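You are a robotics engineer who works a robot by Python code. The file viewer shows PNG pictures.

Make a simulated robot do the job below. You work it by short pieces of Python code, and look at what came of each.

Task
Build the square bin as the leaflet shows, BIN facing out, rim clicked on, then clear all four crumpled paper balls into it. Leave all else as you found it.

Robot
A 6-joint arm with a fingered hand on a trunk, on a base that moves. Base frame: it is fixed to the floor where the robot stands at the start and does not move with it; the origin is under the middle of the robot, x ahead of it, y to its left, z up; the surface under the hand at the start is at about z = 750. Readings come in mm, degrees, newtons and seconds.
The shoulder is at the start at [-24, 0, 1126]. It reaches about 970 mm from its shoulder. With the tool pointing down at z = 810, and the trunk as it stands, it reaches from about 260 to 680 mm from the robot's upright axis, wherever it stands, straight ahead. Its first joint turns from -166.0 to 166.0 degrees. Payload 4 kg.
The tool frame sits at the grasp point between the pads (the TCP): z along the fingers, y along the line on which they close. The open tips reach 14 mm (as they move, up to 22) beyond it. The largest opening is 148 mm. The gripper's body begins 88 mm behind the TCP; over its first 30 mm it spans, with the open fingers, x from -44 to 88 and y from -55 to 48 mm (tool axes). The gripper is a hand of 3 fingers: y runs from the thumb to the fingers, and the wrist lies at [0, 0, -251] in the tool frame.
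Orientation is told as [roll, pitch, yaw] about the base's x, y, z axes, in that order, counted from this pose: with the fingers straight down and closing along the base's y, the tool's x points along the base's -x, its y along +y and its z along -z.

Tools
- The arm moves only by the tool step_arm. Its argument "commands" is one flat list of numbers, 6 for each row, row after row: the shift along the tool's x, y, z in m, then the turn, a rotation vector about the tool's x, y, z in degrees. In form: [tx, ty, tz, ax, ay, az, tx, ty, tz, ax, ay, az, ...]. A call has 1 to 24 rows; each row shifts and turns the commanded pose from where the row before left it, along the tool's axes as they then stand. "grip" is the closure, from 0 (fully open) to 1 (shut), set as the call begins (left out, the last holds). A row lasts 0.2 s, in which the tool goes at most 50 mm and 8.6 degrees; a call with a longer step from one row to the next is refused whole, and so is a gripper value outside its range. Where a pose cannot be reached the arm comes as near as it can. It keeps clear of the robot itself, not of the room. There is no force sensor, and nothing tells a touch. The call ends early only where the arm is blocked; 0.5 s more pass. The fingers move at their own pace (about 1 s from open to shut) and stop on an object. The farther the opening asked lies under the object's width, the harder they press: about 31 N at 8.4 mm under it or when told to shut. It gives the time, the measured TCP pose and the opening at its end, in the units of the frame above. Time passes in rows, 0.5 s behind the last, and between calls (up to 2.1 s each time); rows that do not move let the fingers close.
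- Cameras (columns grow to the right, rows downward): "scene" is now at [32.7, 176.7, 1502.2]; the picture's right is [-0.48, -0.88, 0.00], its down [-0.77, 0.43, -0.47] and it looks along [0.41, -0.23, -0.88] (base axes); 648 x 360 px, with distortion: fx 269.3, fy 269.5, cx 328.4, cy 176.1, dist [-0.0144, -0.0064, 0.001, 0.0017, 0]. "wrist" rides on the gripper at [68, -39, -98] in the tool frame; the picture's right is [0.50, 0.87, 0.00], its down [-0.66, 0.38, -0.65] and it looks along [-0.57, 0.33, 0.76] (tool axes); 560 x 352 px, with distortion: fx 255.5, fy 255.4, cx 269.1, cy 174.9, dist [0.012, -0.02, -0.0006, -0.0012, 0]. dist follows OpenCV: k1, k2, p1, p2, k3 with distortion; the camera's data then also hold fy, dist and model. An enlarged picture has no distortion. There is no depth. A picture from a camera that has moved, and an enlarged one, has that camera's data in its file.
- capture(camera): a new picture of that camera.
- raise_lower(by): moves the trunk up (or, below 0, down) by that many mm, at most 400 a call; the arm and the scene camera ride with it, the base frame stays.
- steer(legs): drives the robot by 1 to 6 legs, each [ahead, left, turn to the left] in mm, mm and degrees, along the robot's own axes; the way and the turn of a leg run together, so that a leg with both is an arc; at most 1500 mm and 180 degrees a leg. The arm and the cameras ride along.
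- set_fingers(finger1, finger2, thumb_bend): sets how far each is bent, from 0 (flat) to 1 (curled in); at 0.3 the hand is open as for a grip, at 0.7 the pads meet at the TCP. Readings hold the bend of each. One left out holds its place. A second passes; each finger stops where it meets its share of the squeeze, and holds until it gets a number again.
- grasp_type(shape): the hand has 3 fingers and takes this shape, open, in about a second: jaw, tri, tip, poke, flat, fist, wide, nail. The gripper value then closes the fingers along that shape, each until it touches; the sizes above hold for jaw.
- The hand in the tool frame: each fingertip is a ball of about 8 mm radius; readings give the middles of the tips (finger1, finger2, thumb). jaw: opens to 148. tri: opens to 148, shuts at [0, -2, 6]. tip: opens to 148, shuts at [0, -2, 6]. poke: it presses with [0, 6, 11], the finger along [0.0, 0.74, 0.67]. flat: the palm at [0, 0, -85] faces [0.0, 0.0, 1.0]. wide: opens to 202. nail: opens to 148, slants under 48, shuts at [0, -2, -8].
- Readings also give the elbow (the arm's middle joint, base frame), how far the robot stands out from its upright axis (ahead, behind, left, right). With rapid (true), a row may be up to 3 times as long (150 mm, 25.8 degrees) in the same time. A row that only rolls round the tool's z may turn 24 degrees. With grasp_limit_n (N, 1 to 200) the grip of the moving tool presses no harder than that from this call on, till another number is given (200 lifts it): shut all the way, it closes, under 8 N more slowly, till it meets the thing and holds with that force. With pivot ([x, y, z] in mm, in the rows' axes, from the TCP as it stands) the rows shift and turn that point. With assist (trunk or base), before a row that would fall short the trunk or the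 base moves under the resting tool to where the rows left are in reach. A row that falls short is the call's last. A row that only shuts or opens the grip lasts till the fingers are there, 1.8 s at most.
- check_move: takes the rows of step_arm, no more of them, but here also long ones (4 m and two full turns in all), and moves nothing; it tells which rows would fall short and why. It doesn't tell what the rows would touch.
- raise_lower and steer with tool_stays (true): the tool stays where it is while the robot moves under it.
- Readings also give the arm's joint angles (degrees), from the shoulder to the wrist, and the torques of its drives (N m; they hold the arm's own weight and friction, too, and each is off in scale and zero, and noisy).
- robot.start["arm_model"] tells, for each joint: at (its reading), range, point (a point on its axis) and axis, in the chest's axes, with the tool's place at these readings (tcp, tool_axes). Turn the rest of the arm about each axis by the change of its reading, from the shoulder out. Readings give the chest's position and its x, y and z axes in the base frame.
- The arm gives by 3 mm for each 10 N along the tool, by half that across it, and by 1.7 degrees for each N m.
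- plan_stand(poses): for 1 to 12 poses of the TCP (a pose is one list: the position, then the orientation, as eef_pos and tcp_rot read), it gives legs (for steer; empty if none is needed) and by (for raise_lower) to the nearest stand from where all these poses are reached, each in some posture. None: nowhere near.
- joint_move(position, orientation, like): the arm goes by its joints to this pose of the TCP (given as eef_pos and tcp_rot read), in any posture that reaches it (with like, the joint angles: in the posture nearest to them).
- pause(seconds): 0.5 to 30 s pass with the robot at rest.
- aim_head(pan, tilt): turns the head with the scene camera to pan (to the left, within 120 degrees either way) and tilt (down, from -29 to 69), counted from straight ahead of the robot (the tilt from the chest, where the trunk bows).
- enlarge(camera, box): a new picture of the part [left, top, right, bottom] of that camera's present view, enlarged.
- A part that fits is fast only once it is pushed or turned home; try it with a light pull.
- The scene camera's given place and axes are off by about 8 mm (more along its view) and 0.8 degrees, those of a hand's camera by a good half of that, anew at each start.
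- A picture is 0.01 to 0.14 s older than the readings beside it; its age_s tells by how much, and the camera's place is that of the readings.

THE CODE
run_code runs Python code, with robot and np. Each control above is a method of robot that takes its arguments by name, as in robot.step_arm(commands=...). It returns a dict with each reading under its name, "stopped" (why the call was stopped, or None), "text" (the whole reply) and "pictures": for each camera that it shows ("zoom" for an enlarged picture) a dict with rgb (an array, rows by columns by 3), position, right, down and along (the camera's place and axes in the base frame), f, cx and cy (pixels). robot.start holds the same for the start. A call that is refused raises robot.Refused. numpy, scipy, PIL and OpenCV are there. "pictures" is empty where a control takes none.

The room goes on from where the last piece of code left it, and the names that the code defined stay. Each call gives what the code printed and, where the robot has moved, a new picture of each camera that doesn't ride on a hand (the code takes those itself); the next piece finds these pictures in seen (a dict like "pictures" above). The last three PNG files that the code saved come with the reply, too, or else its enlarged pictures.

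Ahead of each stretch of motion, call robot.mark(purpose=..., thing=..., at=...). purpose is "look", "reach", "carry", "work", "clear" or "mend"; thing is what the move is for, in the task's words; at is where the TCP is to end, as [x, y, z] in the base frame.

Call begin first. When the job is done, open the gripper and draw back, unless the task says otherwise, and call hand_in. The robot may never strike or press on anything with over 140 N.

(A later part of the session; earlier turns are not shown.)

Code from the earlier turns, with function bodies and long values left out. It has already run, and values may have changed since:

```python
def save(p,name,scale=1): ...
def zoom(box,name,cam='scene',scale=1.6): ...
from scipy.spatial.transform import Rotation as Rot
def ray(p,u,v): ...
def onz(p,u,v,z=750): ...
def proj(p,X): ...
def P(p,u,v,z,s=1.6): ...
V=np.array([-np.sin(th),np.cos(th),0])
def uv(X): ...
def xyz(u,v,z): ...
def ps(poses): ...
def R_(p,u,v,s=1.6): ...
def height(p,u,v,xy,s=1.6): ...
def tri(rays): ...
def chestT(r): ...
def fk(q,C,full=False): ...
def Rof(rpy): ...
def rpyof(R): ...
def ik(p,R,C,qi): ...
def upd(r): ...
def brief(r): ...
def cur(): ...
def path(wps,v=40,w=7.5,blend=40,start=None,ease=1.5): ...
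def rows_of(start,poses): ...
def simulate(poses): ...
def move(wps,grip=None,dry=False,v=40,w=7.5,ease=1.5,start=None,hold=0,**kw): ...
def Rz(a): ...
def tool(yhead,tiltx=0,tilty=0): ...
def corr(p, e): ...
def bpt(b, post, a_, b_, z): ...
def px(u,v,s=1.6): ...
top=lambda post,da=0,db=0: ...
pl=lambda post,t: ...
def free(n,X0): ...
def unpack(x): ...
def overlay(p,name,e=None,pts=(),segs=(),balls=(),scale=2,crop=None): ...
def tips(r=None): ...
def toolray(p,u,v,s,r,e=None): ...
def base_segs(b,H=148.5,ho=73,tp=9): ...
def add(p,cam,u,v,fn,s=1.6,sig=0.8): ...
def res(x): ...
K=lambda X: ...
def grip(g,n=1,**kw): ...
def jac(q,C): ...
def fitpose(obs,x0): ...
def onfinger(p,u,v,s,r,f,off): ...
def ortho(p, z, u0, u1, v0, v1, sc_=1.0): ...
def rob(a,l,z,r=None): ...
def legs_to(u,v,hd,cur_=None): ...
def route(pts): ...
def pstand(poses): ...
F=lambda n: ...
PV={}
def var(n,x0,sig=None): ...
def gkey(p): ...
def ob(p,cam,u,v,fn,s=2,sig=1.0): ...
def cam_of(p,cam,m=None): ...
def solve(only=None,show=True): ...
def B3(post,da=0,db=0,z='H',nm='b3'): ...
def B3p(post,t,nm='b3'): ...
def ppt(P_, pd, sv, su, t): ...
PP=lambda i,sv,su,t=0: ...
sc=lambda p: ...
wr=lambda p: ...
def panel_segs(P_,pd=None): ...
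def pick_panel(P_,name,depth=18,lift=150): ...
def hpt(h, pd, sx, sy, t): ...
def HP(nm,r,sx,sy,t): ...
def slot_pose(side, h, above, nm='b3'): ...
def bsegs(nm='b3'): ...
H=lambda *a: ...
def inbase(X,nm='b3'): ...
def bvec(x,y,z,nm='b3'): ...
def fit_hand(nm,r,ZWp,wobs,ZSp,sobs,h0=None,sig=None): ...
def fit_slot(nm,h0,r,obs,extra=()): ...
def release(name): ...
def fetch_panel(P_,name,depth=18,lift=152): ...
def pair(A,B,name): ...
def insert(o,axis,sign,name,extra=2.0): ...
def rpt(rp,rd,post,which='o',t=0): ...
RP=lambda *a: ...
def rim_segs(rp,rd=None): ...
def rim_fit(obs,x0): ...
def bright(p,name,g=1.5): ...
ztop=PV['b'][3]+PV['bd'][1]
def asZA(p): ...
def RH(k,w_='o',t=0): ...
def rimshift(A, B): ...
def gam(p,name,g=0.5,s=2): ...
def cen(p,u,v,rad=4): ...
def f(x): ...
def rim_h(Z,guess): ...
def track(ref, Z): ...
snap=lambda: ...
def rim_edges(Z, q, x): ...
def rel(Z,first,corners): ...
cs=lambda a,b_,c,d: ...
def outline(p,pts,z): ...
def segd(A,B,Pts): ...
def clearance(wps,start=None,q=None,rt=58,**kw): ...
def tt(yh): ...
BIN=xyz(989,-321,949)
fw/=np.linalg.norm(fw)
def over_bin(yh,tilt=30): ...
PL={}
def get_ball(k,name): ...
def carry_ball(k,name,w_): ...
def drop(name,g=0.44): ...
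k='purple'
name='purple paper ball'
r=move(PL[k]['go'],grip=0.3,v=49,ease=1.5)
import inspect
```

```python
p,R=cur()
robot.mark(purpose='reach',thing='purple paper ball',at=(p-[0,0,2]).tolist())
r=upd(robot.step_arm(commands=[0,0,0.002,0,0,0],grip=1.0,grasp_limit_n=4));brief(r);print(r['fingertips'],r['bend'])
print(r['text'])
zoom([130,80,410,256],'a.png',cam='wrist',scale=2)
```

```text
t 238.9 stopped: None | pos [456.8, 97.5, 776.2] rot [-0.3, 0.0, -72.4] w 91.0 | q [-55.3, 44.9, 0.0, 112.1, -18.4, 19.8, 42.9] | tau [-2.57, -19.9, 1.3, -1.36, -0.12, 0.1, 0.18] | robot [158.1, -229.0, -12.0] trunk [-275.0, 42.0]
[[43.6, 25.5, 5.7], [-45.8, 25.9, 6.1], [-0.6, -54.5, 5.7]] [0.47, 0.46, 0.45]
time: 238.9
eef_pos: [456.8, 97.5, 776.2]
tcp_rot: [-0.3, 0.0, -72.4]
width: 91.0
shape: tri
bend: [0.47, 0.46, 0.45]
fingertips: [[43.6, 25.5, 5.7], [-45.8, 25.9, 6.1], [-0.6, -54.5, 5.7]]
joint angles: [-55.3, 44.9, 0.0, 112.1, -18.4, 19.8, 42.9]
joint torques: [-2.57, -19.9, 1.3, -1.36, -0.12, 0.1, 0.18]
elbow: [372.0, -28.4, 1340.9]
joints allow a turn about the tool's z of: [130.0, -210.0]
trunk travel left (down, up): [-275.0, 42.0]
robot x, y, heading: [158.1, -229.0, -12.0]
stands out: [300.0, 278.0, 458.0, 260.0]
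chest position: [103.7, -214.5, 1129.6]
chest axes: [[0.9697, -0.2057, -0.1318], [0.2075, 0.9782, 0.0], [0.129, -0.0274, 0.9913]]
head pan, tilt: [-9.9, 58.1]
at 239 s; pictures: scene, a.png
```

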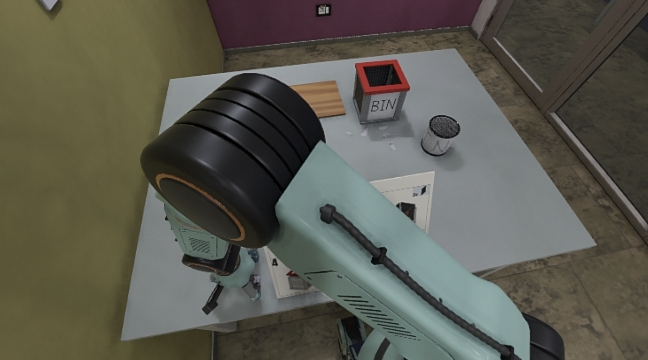

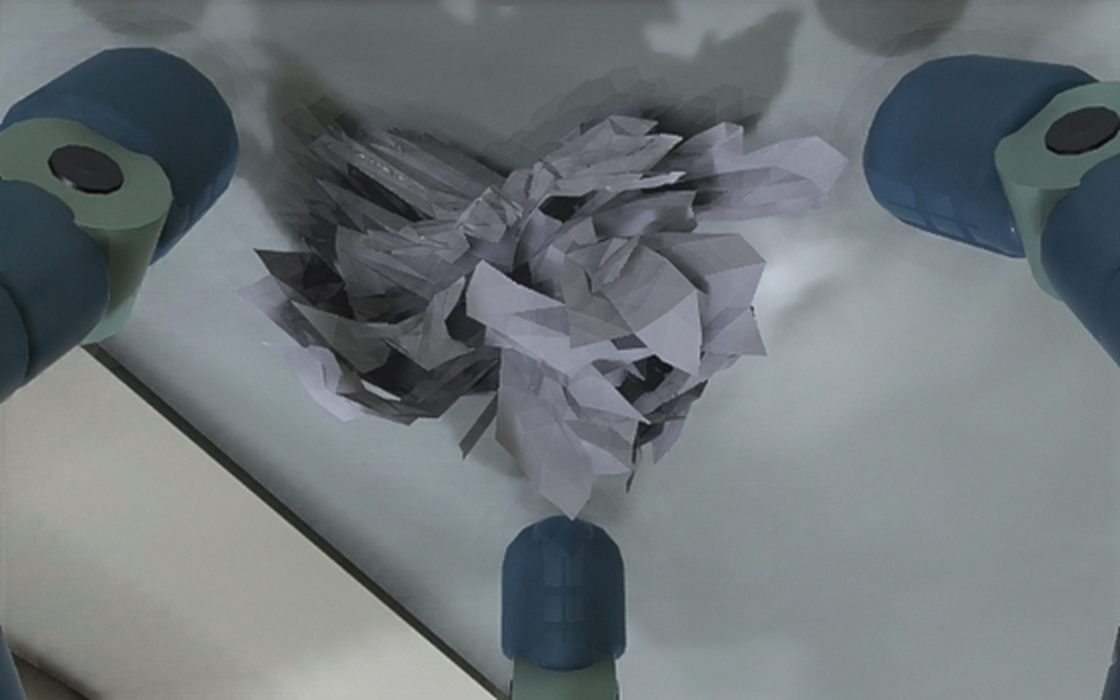

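```python
r=grip(1.0,grasp_limit_n=4)
zoom([130,80,410,256],'a.png',cam='wrist',scale=2)
```

```text
t 240.7 stopped: None | pos [456.7, 97.5, 776.5] rot [-0.3, 0.0, -72.4] w 48.4 | q [-55.3, 44.8, 0.0, 112.1, -18.4, 19.8, 42.8] | tau [-1.9, -19.36, 1.37, -1.48, -0.11, 0.02, 0.23] | robot [158.1, -229.0, -12.0] trunk [-275.0, 42.0]
[[26.2, 16.2, 6.0], [-25.4, 14.8, 4.9], [0.3, -33.5, 5.9]] [0.58, 0.59, 0.56]
at 241 s; pictures: scene, a.png
```

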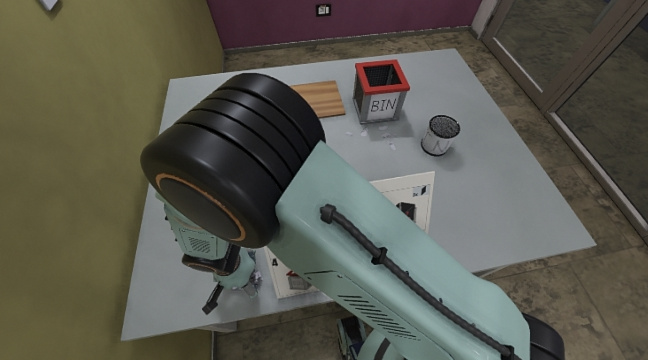

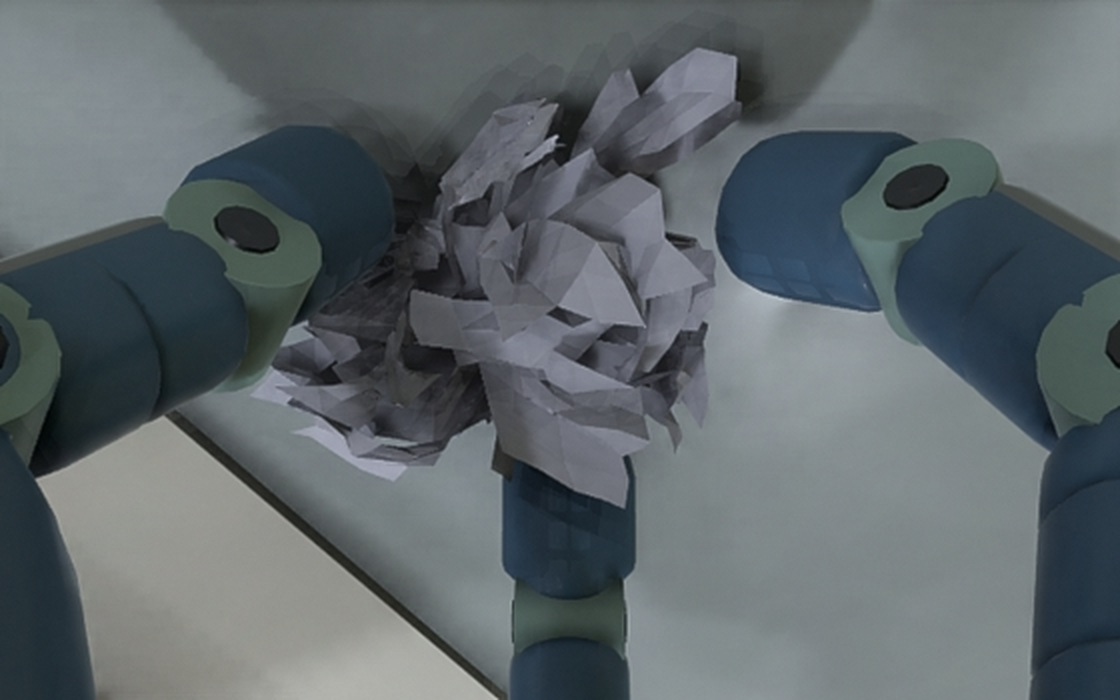

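```python
c=robot.capture(camera='wrist');print({k:c[k] for k in c if k not in('pictures',)})
zoom([130,80,410,256],'a.png',cam='wrist',scale=2)
```

```text
{'stopped': None, 'text': 'taken', 'taken': ''}
at 241 s; pictures: a.png
```

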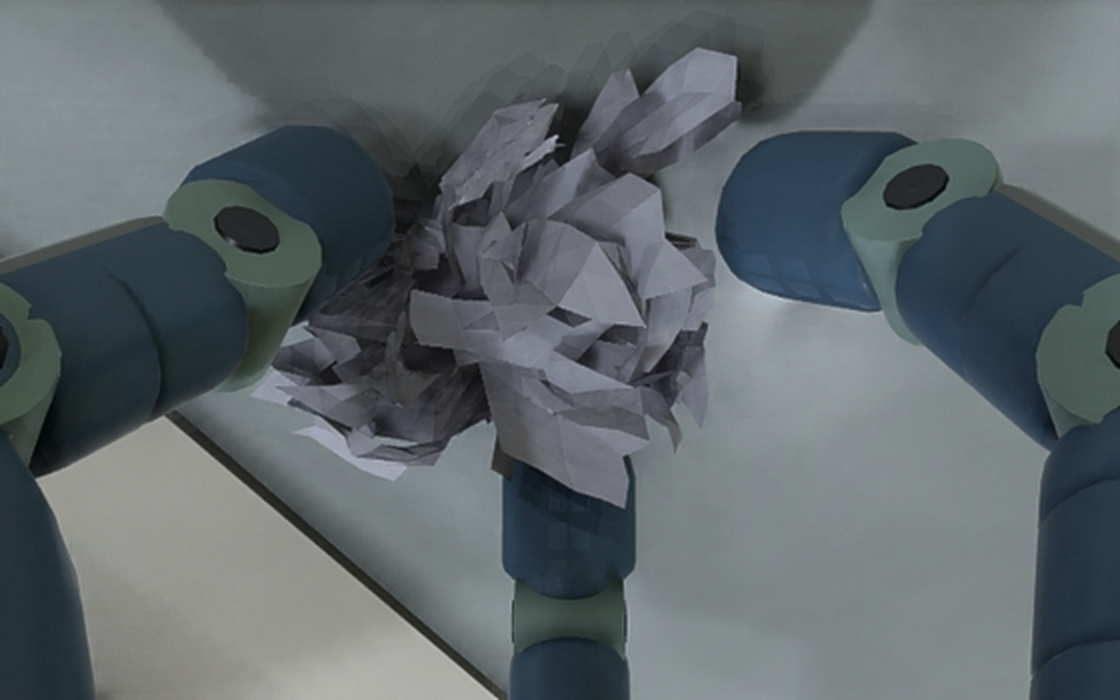

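```python
w_=48.4
robot.mark(purpose='carry',thing='purple paper ball',at=BIN.tolist())
r=move(PL['purple']['back'][:1],v=48,ease=2,grip=1-(w_-5)/148);print(r['fingertips'])
Z=zoom([130,80,410,256],'b.png',cam='wrist',scale=2)
if r['width']>w_-3.0:
    r=move(PL['purple']['back'][1:],v=48,ease=2);print(uv(np.array(r['eef_pos'])),r['fingertips'])
    Wp=robot.capture(camera='wrist')['pictures']['wrist'];p,R=cur()
    overlay(wr(Wp),'a.png',segs=rim_segs(np.r_[BIN[:2],ztop+6,PV['b3'][2]])+[(p,p-[0,0,39])])
```

```text
t 242.0 stopped: None | pos [460.0, 106.6, 816.3] rot [-0.1, 0.0, -72.0] w 45.8 | q [-56.4, 40.1, 0.0, 111.9, -15.1, 24.7, 39.9] | tau [-2.47, -18.99, 0.87, -2.01, -0.04, 0.1, 0.1] | robot [158.1, -229.0, -12.0] trunk [-275.0, 42.0]
[[25.2, 13.8, 5.5], [-24.0, 12.9, 4.8], [-0.5, -31.9, 5.3]]
t 247.2 stopped: None | pos [901.5, -519.1, 946.9] rot [27.0, -13.5, -86.1] w 45.7 | q [9.5, 59.2, 0.0, 42.0, 2.2, 41.3, -29.4] | tau [-0.54, -27.13, 0.69, -4.77, -0.1, -0.35, 0.19] | robot [158.1, -229.0, -12.0] trunk [-275.0, 42.0]
[ 989.73 -320.32  946.9 ] [[25.1, 14.1, 4.9], [-24.0, 12.9, 4.8], [-0.2, -30.9, 4.8]]
at 247 s; pictures: scene, b.png, a.png
```

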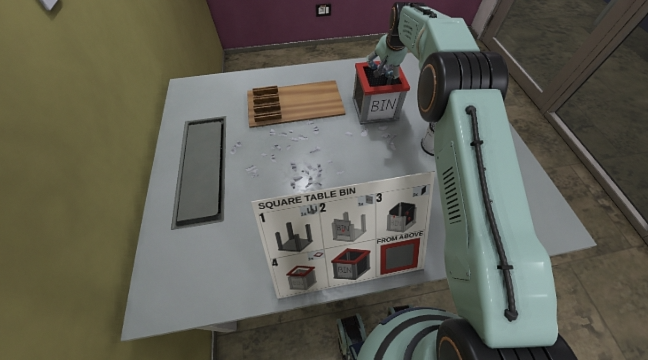

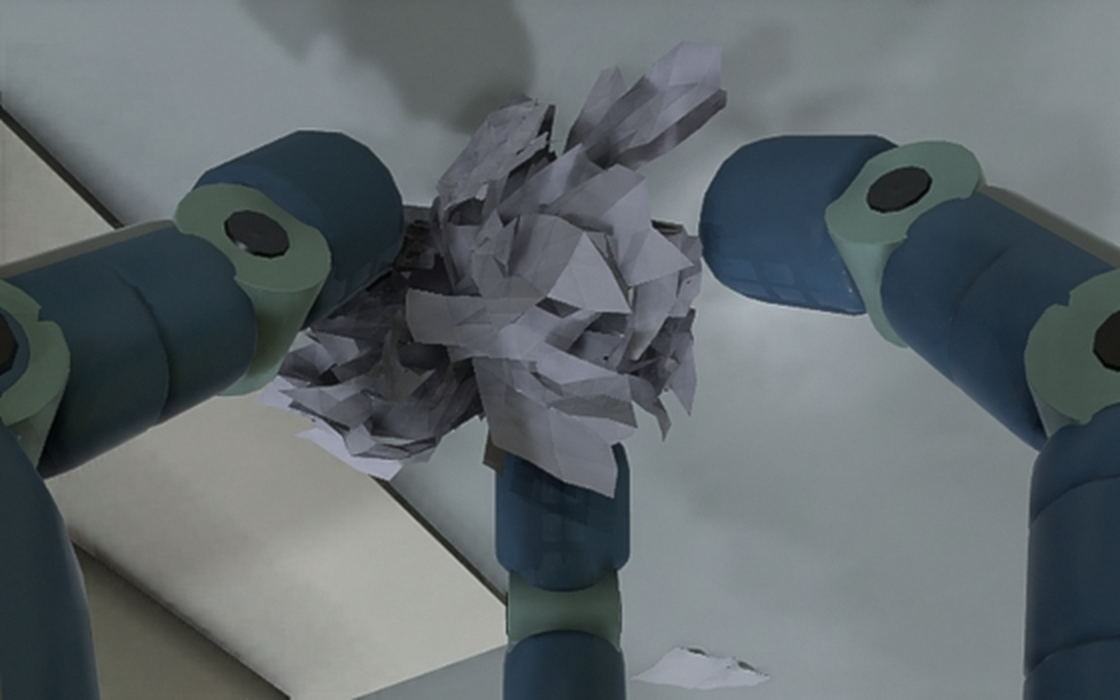

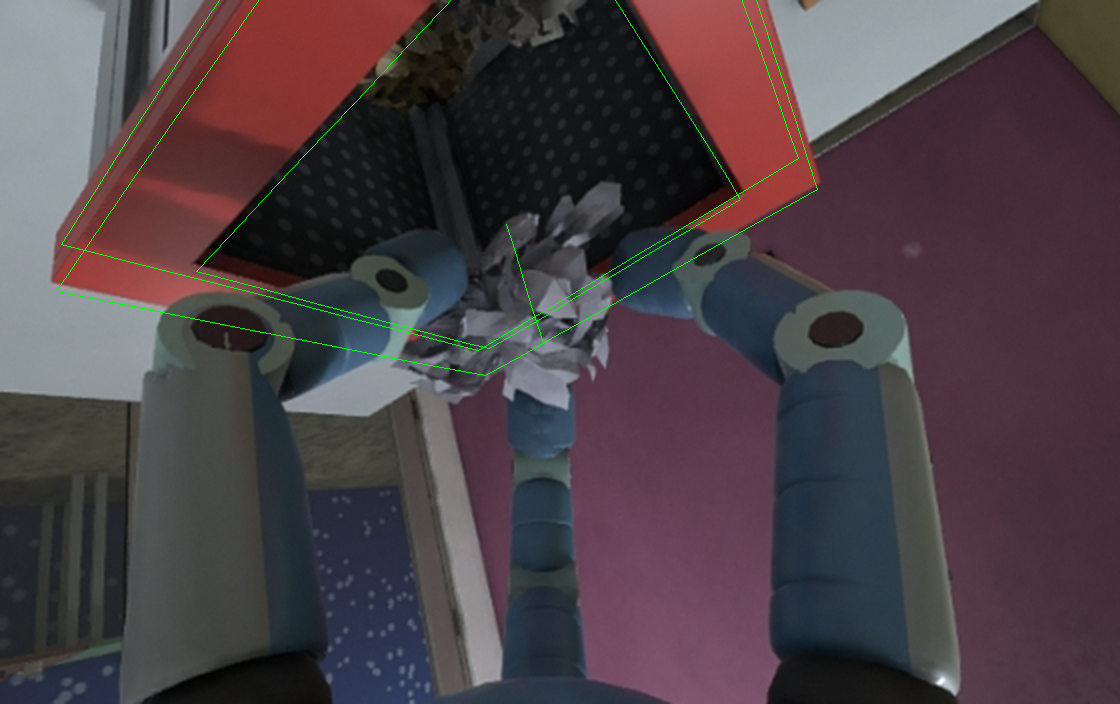

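```python
drop('purple paper ball')
Wp=robot.capture(camera='wrist')['pictures']['wrist'];save(Wp,'a.png',2)
zoom([335,45,425,130],'b.png',cam='scene',scale=1.6)
```

```text
t 248.4 stopped: None | pos [901.4, -519.0, 947.1] rot [27.0, -13.5, -86.1] w 81.4 | q [9.4, 59.2, 0.0, 42.1, 2.1, 41.3, -29.3] | tau [-0.62, -26.51, 0.85, -4.84, -0.12, -0.29, 0.19] | robot [158.1, -229.0, -12.0] trunk [-275.0, 42.0]
[[42.5, 25.2, 5.5], [-41.6, 23.9, 5.0], [-0.8, -49.0, 5.5]] [0.48, 0.48, 0.47]
at 249 s; pictures: scene, c.png, a.png, b.png
```

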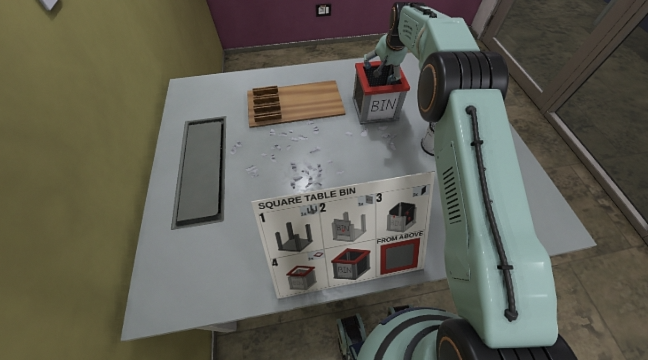

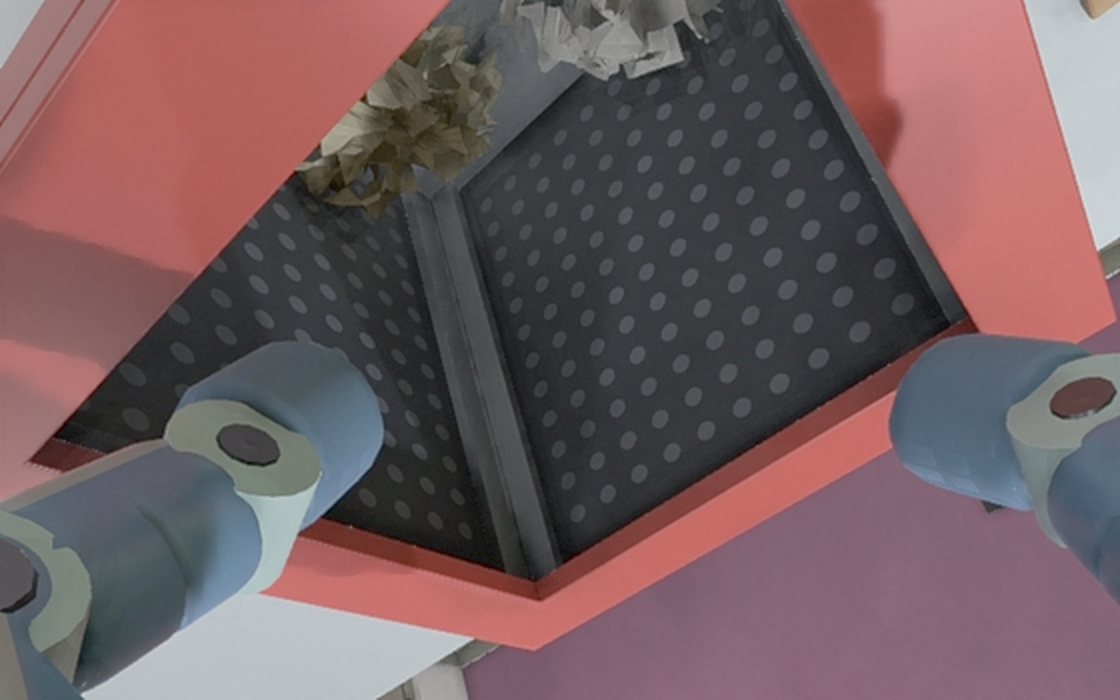

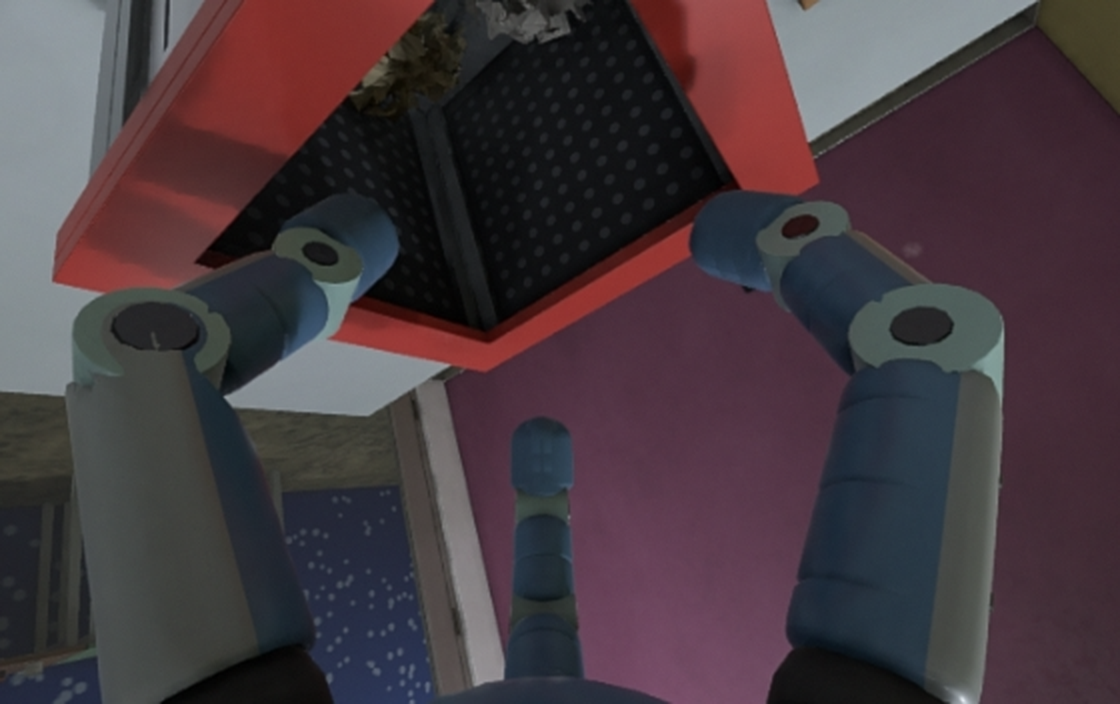

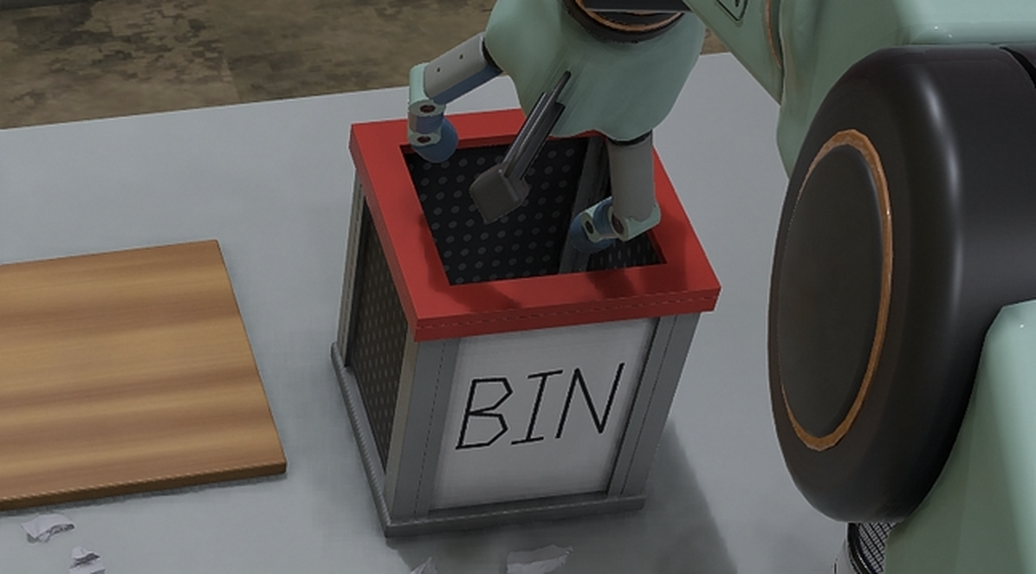

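```python
p0,R0=cur()
camp=np.array([68,-39,-98.]);cr=np.array([.50,.87,0]);cd=np.array([-.66,.38,-.65]);ca=np.array([-.57,.33,.76])
print(fw,BIN,ztop)
g=np.linspace(-42,42,9);F=np.array([xyz(989+a,-321+b,800) for a in g for b in g])
def vis(p,R):
    C=p+R@camp;D=(F-C)@R
    x=D@cr/(D@ca)*255.5+269;y=D@cd/(D@ca)*255.5+175
    ok=(D@ca>0)&(x>5)&(x<555)&(y>5)&(y<347)
    t=(907-C[2])/(F[:,2]-C[2]);X=C+(F-C)*t[:,None];U=np.array([uv(q)[:2] for q in X])-[989,-321]
    ok&=(np.abs(U).max(1)<50)
    return ok.mean(),uv(C)
for roll in (0,45,70,90,120,150,-45,-70,-90,-120,-140):
    best=None
    for tilt in (15,22,30):
      for back in (0,30,60,90):
        for side in (-60,-30,0,30,60):
          for z in (1000,1040,1080):
            lf=np.cross([0,0,1],fw)
            Rt=Rot.from_rotvec(np.cross([0,0,-1],fw)*np.radians(tilt-30)).as_matrix()@R0@Rot.from_rotvec([0,0,np.radians(roll)]).as_matrix()
            p=np.r_[BIN[:2],z]-fw*back+lf*side
            wrist=p+Rt@[0,0,-251]
            d=np.linalg.norm(wrist-np.array([103.7,-214.5,1129.6]))
            if d>np.linalg.norm(p0+R0@[0,0,-251]-np.array([103.7,-214.5,1129.6]))+25: continue
            f,C=vis(p,Rt)
            s=f-0.0002*(abs(side)+z-1000)+0.0002*back
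            if best is None or s>best[0]: best=(s,round(f,2),tilt,back,side,z,C.round())
    print(roll,best[1:])
```

```text
[ 0.93 -0.36  0.  ] [ 900.65 -519.61  949.  ] 904.2372833999086
0 (np.float64(0.62), 15, 60, 0, 1080, array([ 848., -256., 1158.]))
45 (np.float64(0.78), 30, 0, 0, 1000, array([ 937., -236., 1076.]))
70 (np.float64(0.9), 30, 0, -30, 1000, array([ 962., -270., 1093.]))
90 (np.float64(1.0), 30, 0, -30, 1000, array([ 982., -283., 1106.]))
120 (np.float64(1.0), 22, 60, 0, 1000, array([ 963., -280., 1117.]))
150 (np.float64(1.0), 22, 60, 0, 1000, array([ 965., -320., 1120.]))
-45 (np.float64(0.56), 15, 60, 0, 1080, array([ 829., -313., 1155.]))
-70 (np.float64(0.56), 15, 60, -30, 1080, array([ 833., -376., 1159.]))
-90 (np.float64(0.6), 15, 60, 0, 1080, array([ 855., -367., 1164.]))
-120 (np.float64(0.89), 30, 0, 0, 1000, array([ 926., -391., 1083.]))
-140 (np.float64(1.0), 22, 30, 0, 1040, array([ 934., -388., 1140.]))
at 249 s; pictures: none, as the robot has not moved
```

```python
lf=np.cross([0,0,1],fw)
R1=R0@Rot.from_rotvec([0,0,np.radians(100)]).as_matrix()
p1=np.r_[BIN[:2],1010]-fw*20+lf*-20
print(vis(p1,R1))
wps=[(p0+[0,0,28]-fw*3,R0,25),(p1,R1)]
move(wps,dry=True,v=40,w=8.2)
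robot.mark(purpose='clear',thing='square bin',at=p1.tolist())
r=move(wps,v=40,w=8.2)
Wp=robot.capture(camera='wrist')['pictures']['wrist'];gam(Wp,'a.png',0.7,2)
U=P(wr(Wp),np.array([xyz(989,-321,850)])) if False else None
print(Wp.keys())
```

```text
(np.float64(1.0), array([ 971.6 , -279.67, 1121.25]))
rows 15 ik err 0.0 qmin [  9.49  50.52   0.    41.7    2.11  42.16 -29.4 ] qmax [11.4  58.71  0.   49.09  3.77 43.53 67.88] qend [11.4  50.52  0.   49.09  3.77 43.06 67.88]
every row is in reach
fingertips at the last pose, as now bent (base frame): [[911.0, -556.0, 1030.0], [837.0, -555.0, 990.0], [880.0, -483.0, 998.0]]
t 251.9 stopped: None | pos [874.7, -529.4, 1011.1] rot [10.0, 28.8, 179.8] w 81.7 | q [11.4, 49.9, 0.0, 50.4, 4.1, 42.0, 67.7] | tau [-0.36, -25.99, 1.3, -5.27, 0.0, -0.35, 0.16] | robot [158.1, -229.0, -12.0] trunk [-275.0, 42.0]
dict_keys(['position', 'right', 'down', 'along', 'f', 'cx', 'cy', 'fy', 'dist', 'model', 'age_s', 'rgb'])
at 252 s; pictures: scene, a.png
```

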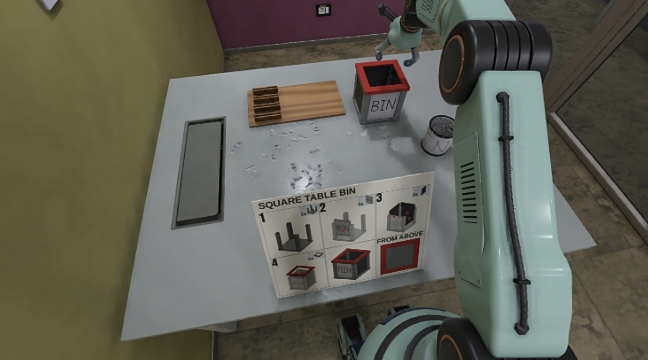

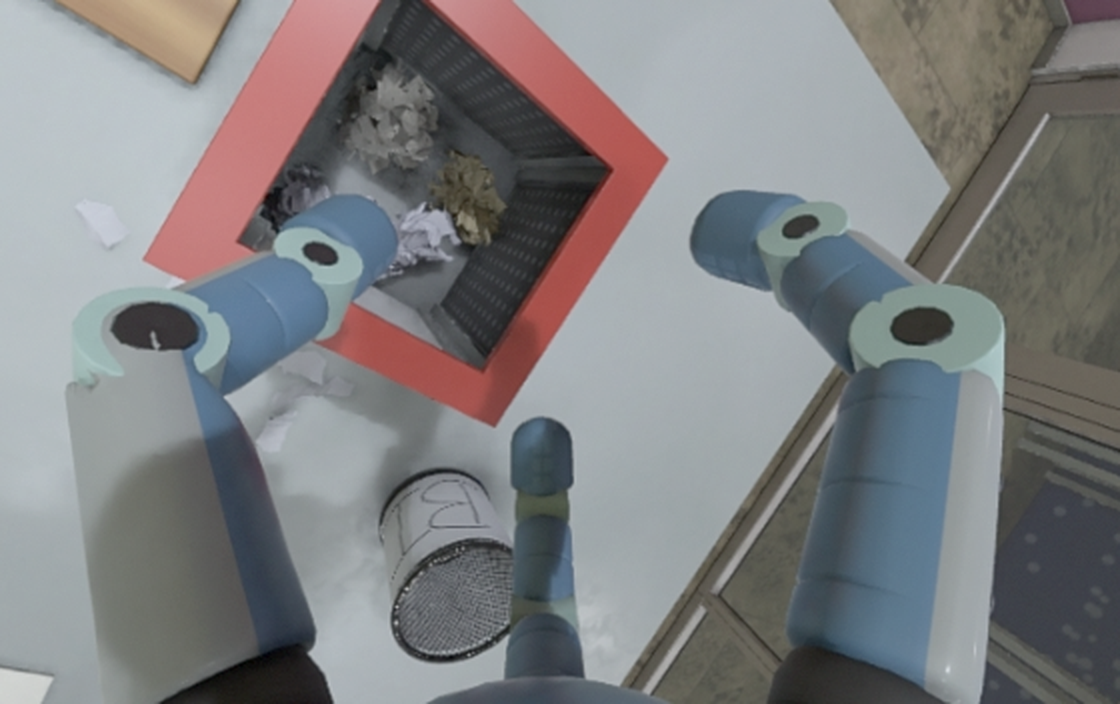

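```python
Z=robot.enlarge(camera='wrist',box=[90,0,330,200])['pictures']['zoom'];gam(Z,'a.png',0.6,2)
p1,R1=cur()
p2=xyz(720,-400,1075)
R2=Rot.from_rotvec(np.cross([0,0,-1],fw)*np.radians(-18)).as_matrix()@R1
wps=[(p2,R2)]
move(wps,dry=True,v=45,w=8.2)
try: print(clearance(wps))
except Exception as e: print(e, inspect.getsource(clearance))
```

```text
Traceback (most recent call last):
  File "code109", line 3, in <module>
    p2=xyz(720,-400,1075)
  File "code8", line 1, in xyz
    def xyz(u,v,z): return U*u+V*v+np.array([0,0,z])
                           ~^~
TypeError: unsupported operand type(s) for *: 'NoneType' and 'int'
at 252 s; pictures: a.png
```

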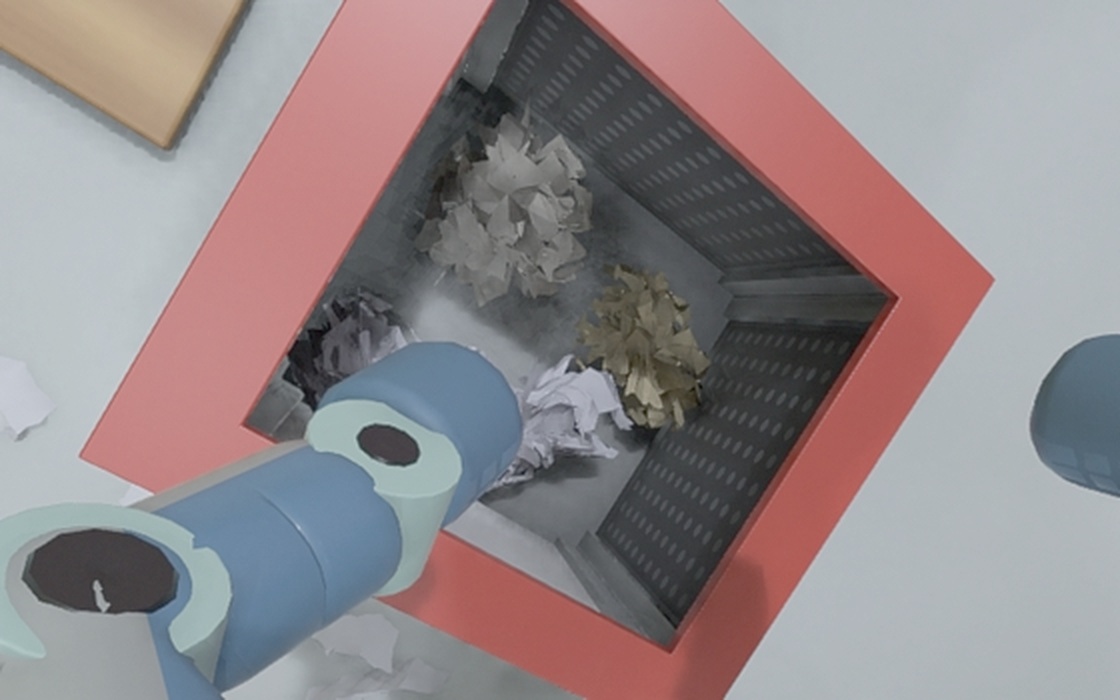

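```python
U=np.cross(V,[0,0,1.]);print(U,V,xyz(989,-321,949),BIN)
p1,R1=cur()
p2=xyz(740,-390,1075)
R2=Rot.from_rotvec(np.cross([0,0,-1],fw)*np.radians(-18)).as_matrix()@R1
pm=p1+(p2-p1)*0.10
move([(pm,R1),(p2,R2)],dry=True,v=45,w=8.2)
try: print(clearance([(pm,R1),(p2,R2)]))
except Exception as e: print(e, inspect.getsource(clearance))
print(vis(pm,R1))
```

```text
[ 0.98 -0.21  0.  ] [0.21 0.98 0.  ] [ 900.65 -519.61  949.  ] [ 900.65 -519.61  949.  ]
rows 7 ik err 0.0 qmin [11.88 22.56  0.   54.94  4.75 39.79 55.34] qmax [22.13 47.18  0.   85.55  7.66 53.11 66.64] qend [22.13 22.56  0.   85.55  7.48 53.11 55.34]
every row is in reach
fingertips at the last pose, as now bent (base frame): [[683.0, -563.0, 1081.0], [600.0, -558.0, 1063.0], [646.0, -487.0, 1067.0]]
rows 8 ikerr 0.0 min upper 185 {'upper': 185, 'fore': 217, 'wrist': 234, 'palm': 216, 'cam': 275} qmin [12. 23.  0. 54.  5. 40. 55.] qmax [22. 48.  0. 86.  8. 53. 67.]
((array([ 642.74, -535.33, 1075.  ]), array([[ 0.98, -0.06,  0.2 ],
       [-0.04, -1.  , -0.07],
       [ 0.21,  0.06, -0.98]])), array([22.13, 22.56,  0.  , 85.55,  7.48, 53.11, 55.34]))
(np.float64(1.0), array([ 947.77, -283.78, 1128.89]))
at 252 s; pictures: scene
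```

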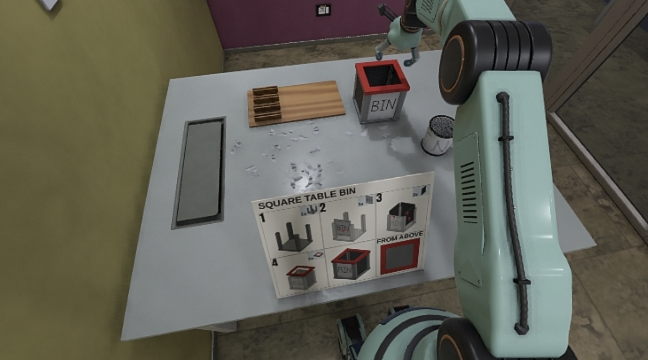

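```python
robot.mark(purpose='clear',thing='square bin',at=p2.tolist())
r=move([(pm,R1)],v=14,grip=0.0)
Z=robot.enlarge(camera='wrist',box=[110,0,350,190])['pictures']['zoom'];gam(Z,'a.png',0.6,2)
r=move([(p2,R2)],v=45,w=8.2)
zoom([335,45,425,130],'b.png',cam='scene',scale=1.6)
Wp=robot.capture(camera='wrist')['pictures']['wrist'];gam(Wp,'c.png',0.8,2)
```

```text
t 253.2 stopped: None | pos [850.3, -531.4, 1017.4] rot [10.0, 28.8, 179.9] w 147.8 | q [12.3, 45.0, 0.0, 59.0, 5.3, 38.4, 65.7] | tau [-0.73, -23.85, 1.0, -5.63, -0.08, -0.36, 0.14] | robot [158.1, -229.0, -12.0] trunk [-275.0, 42.0]
t 255.0 stopped: None | pos [643.5, -533.5, 1073.7] rot [3.2, 11.7, 177.2] w 147.8 | q [21.9, 22.8, 0.0, 85.3, 7.4, 53.3, 55.9] | tau [-0.24, -18.93, 0.91, -4.45, -0.06, -0.14, 0.21] | robot [158.1, -229.0, -12.0] trunk [-275.0, 42.0]
at 255 s; pictures: scene, a.png, b.png, c.png
```

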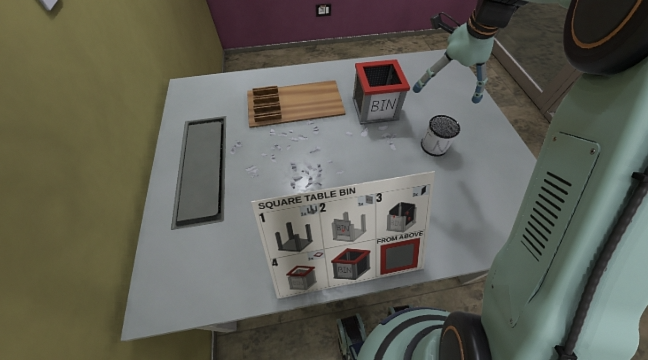

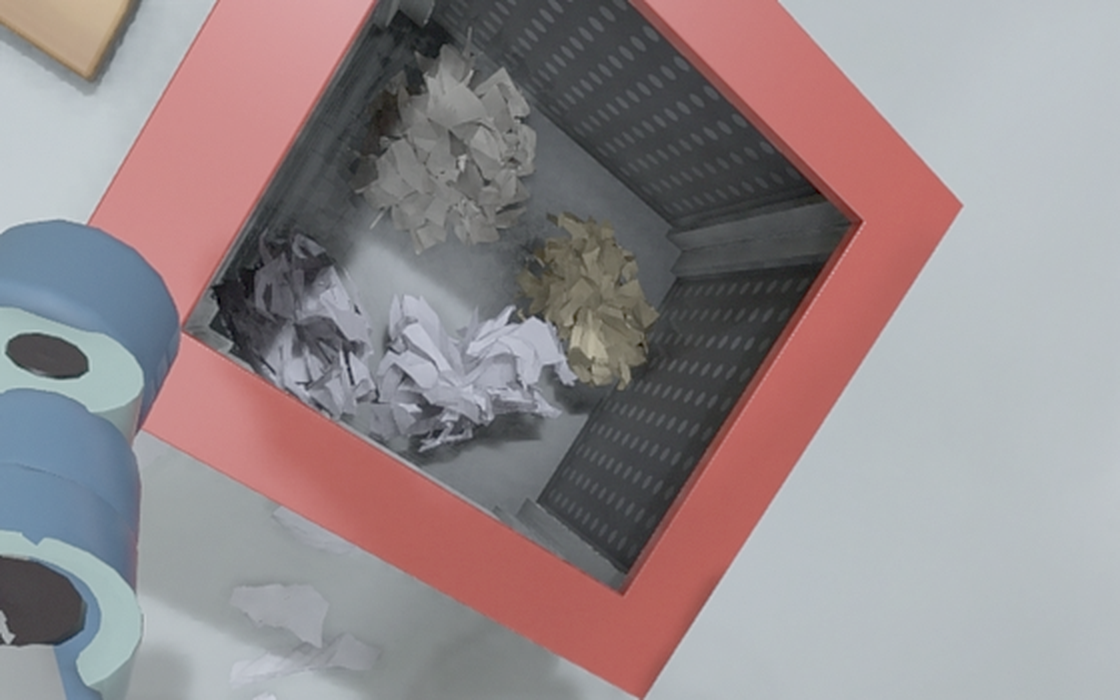

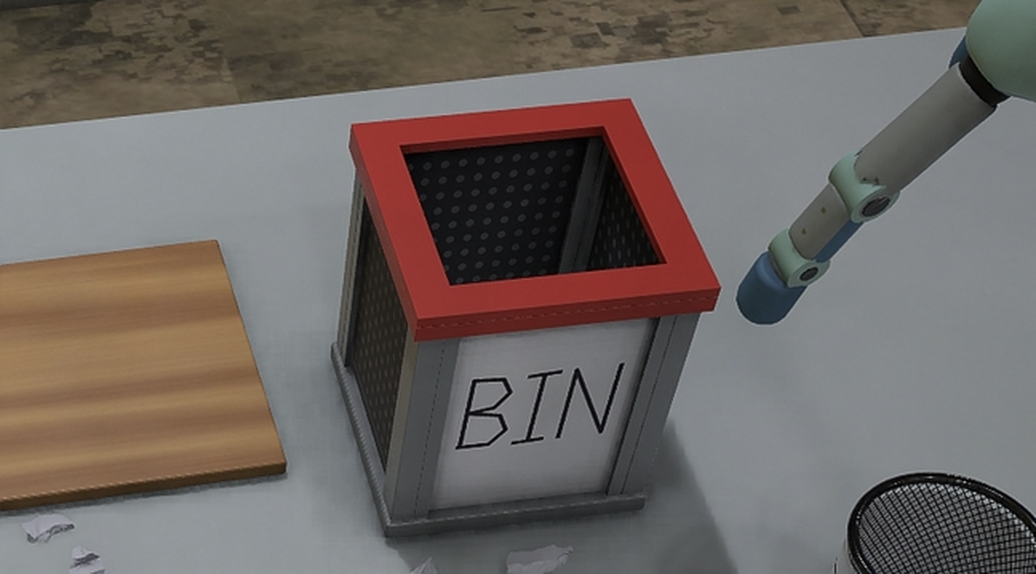

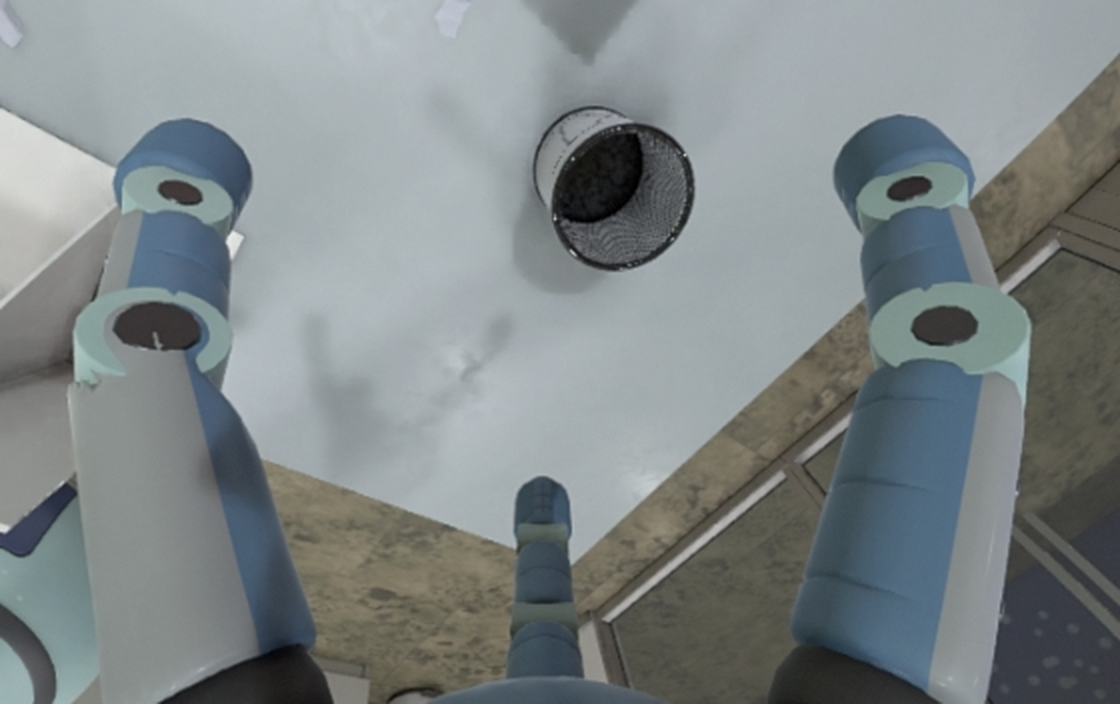

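```python
save(robot.start['pictures']['scene'],'a.png',2)
S=robot.capture(camera='scene')['pictures']['scene'];save(S,'b.png',2)
zoom([240,165,445,305],'c.png',cam='scene',scale=1.8)
```

```text
at 255 s; pictures: a.png, b.png, c.png
```

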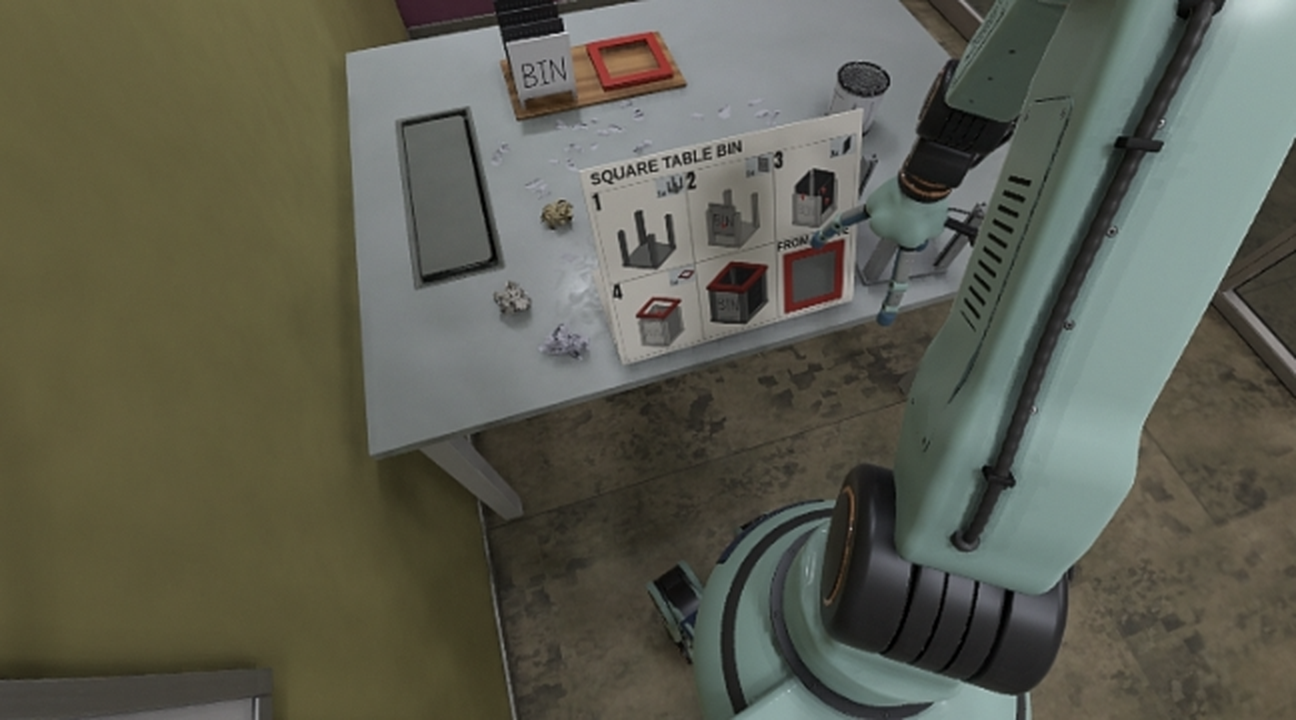

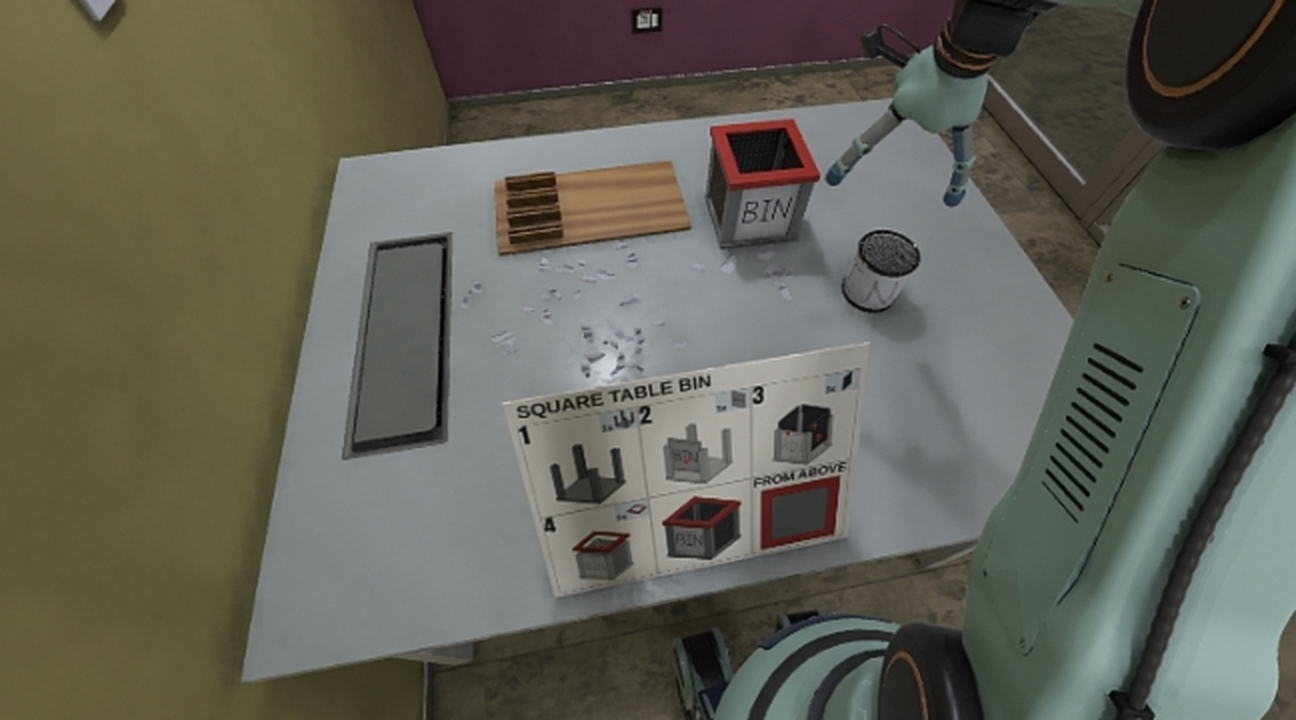

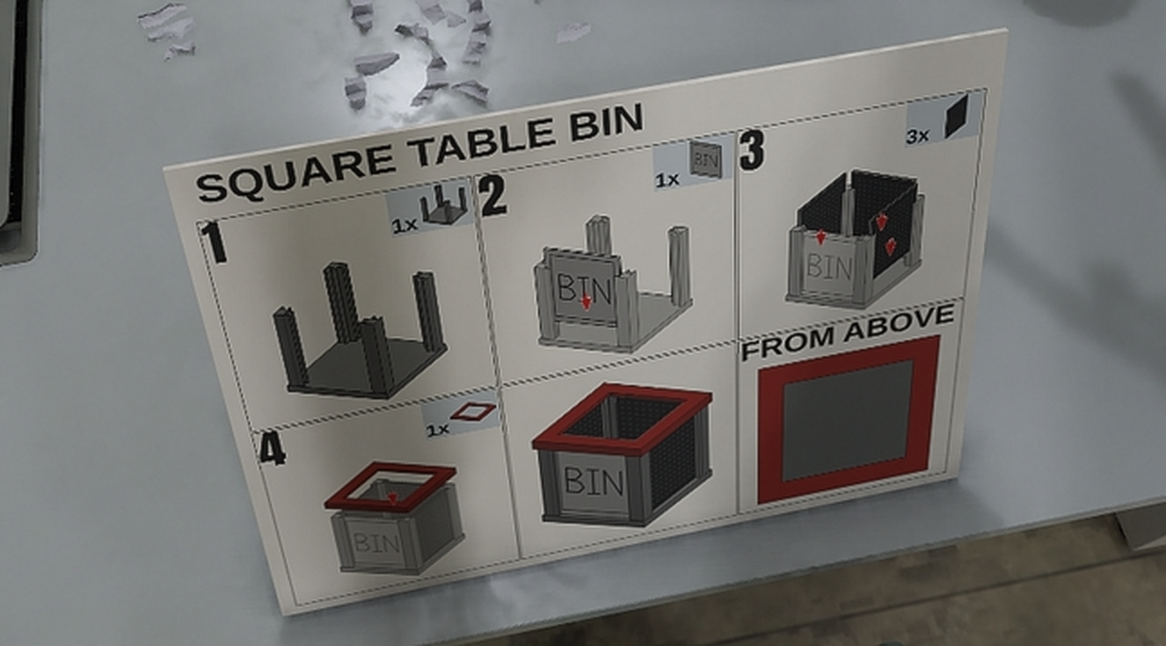

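Request:
hand_in()

```text
Handed in.
```

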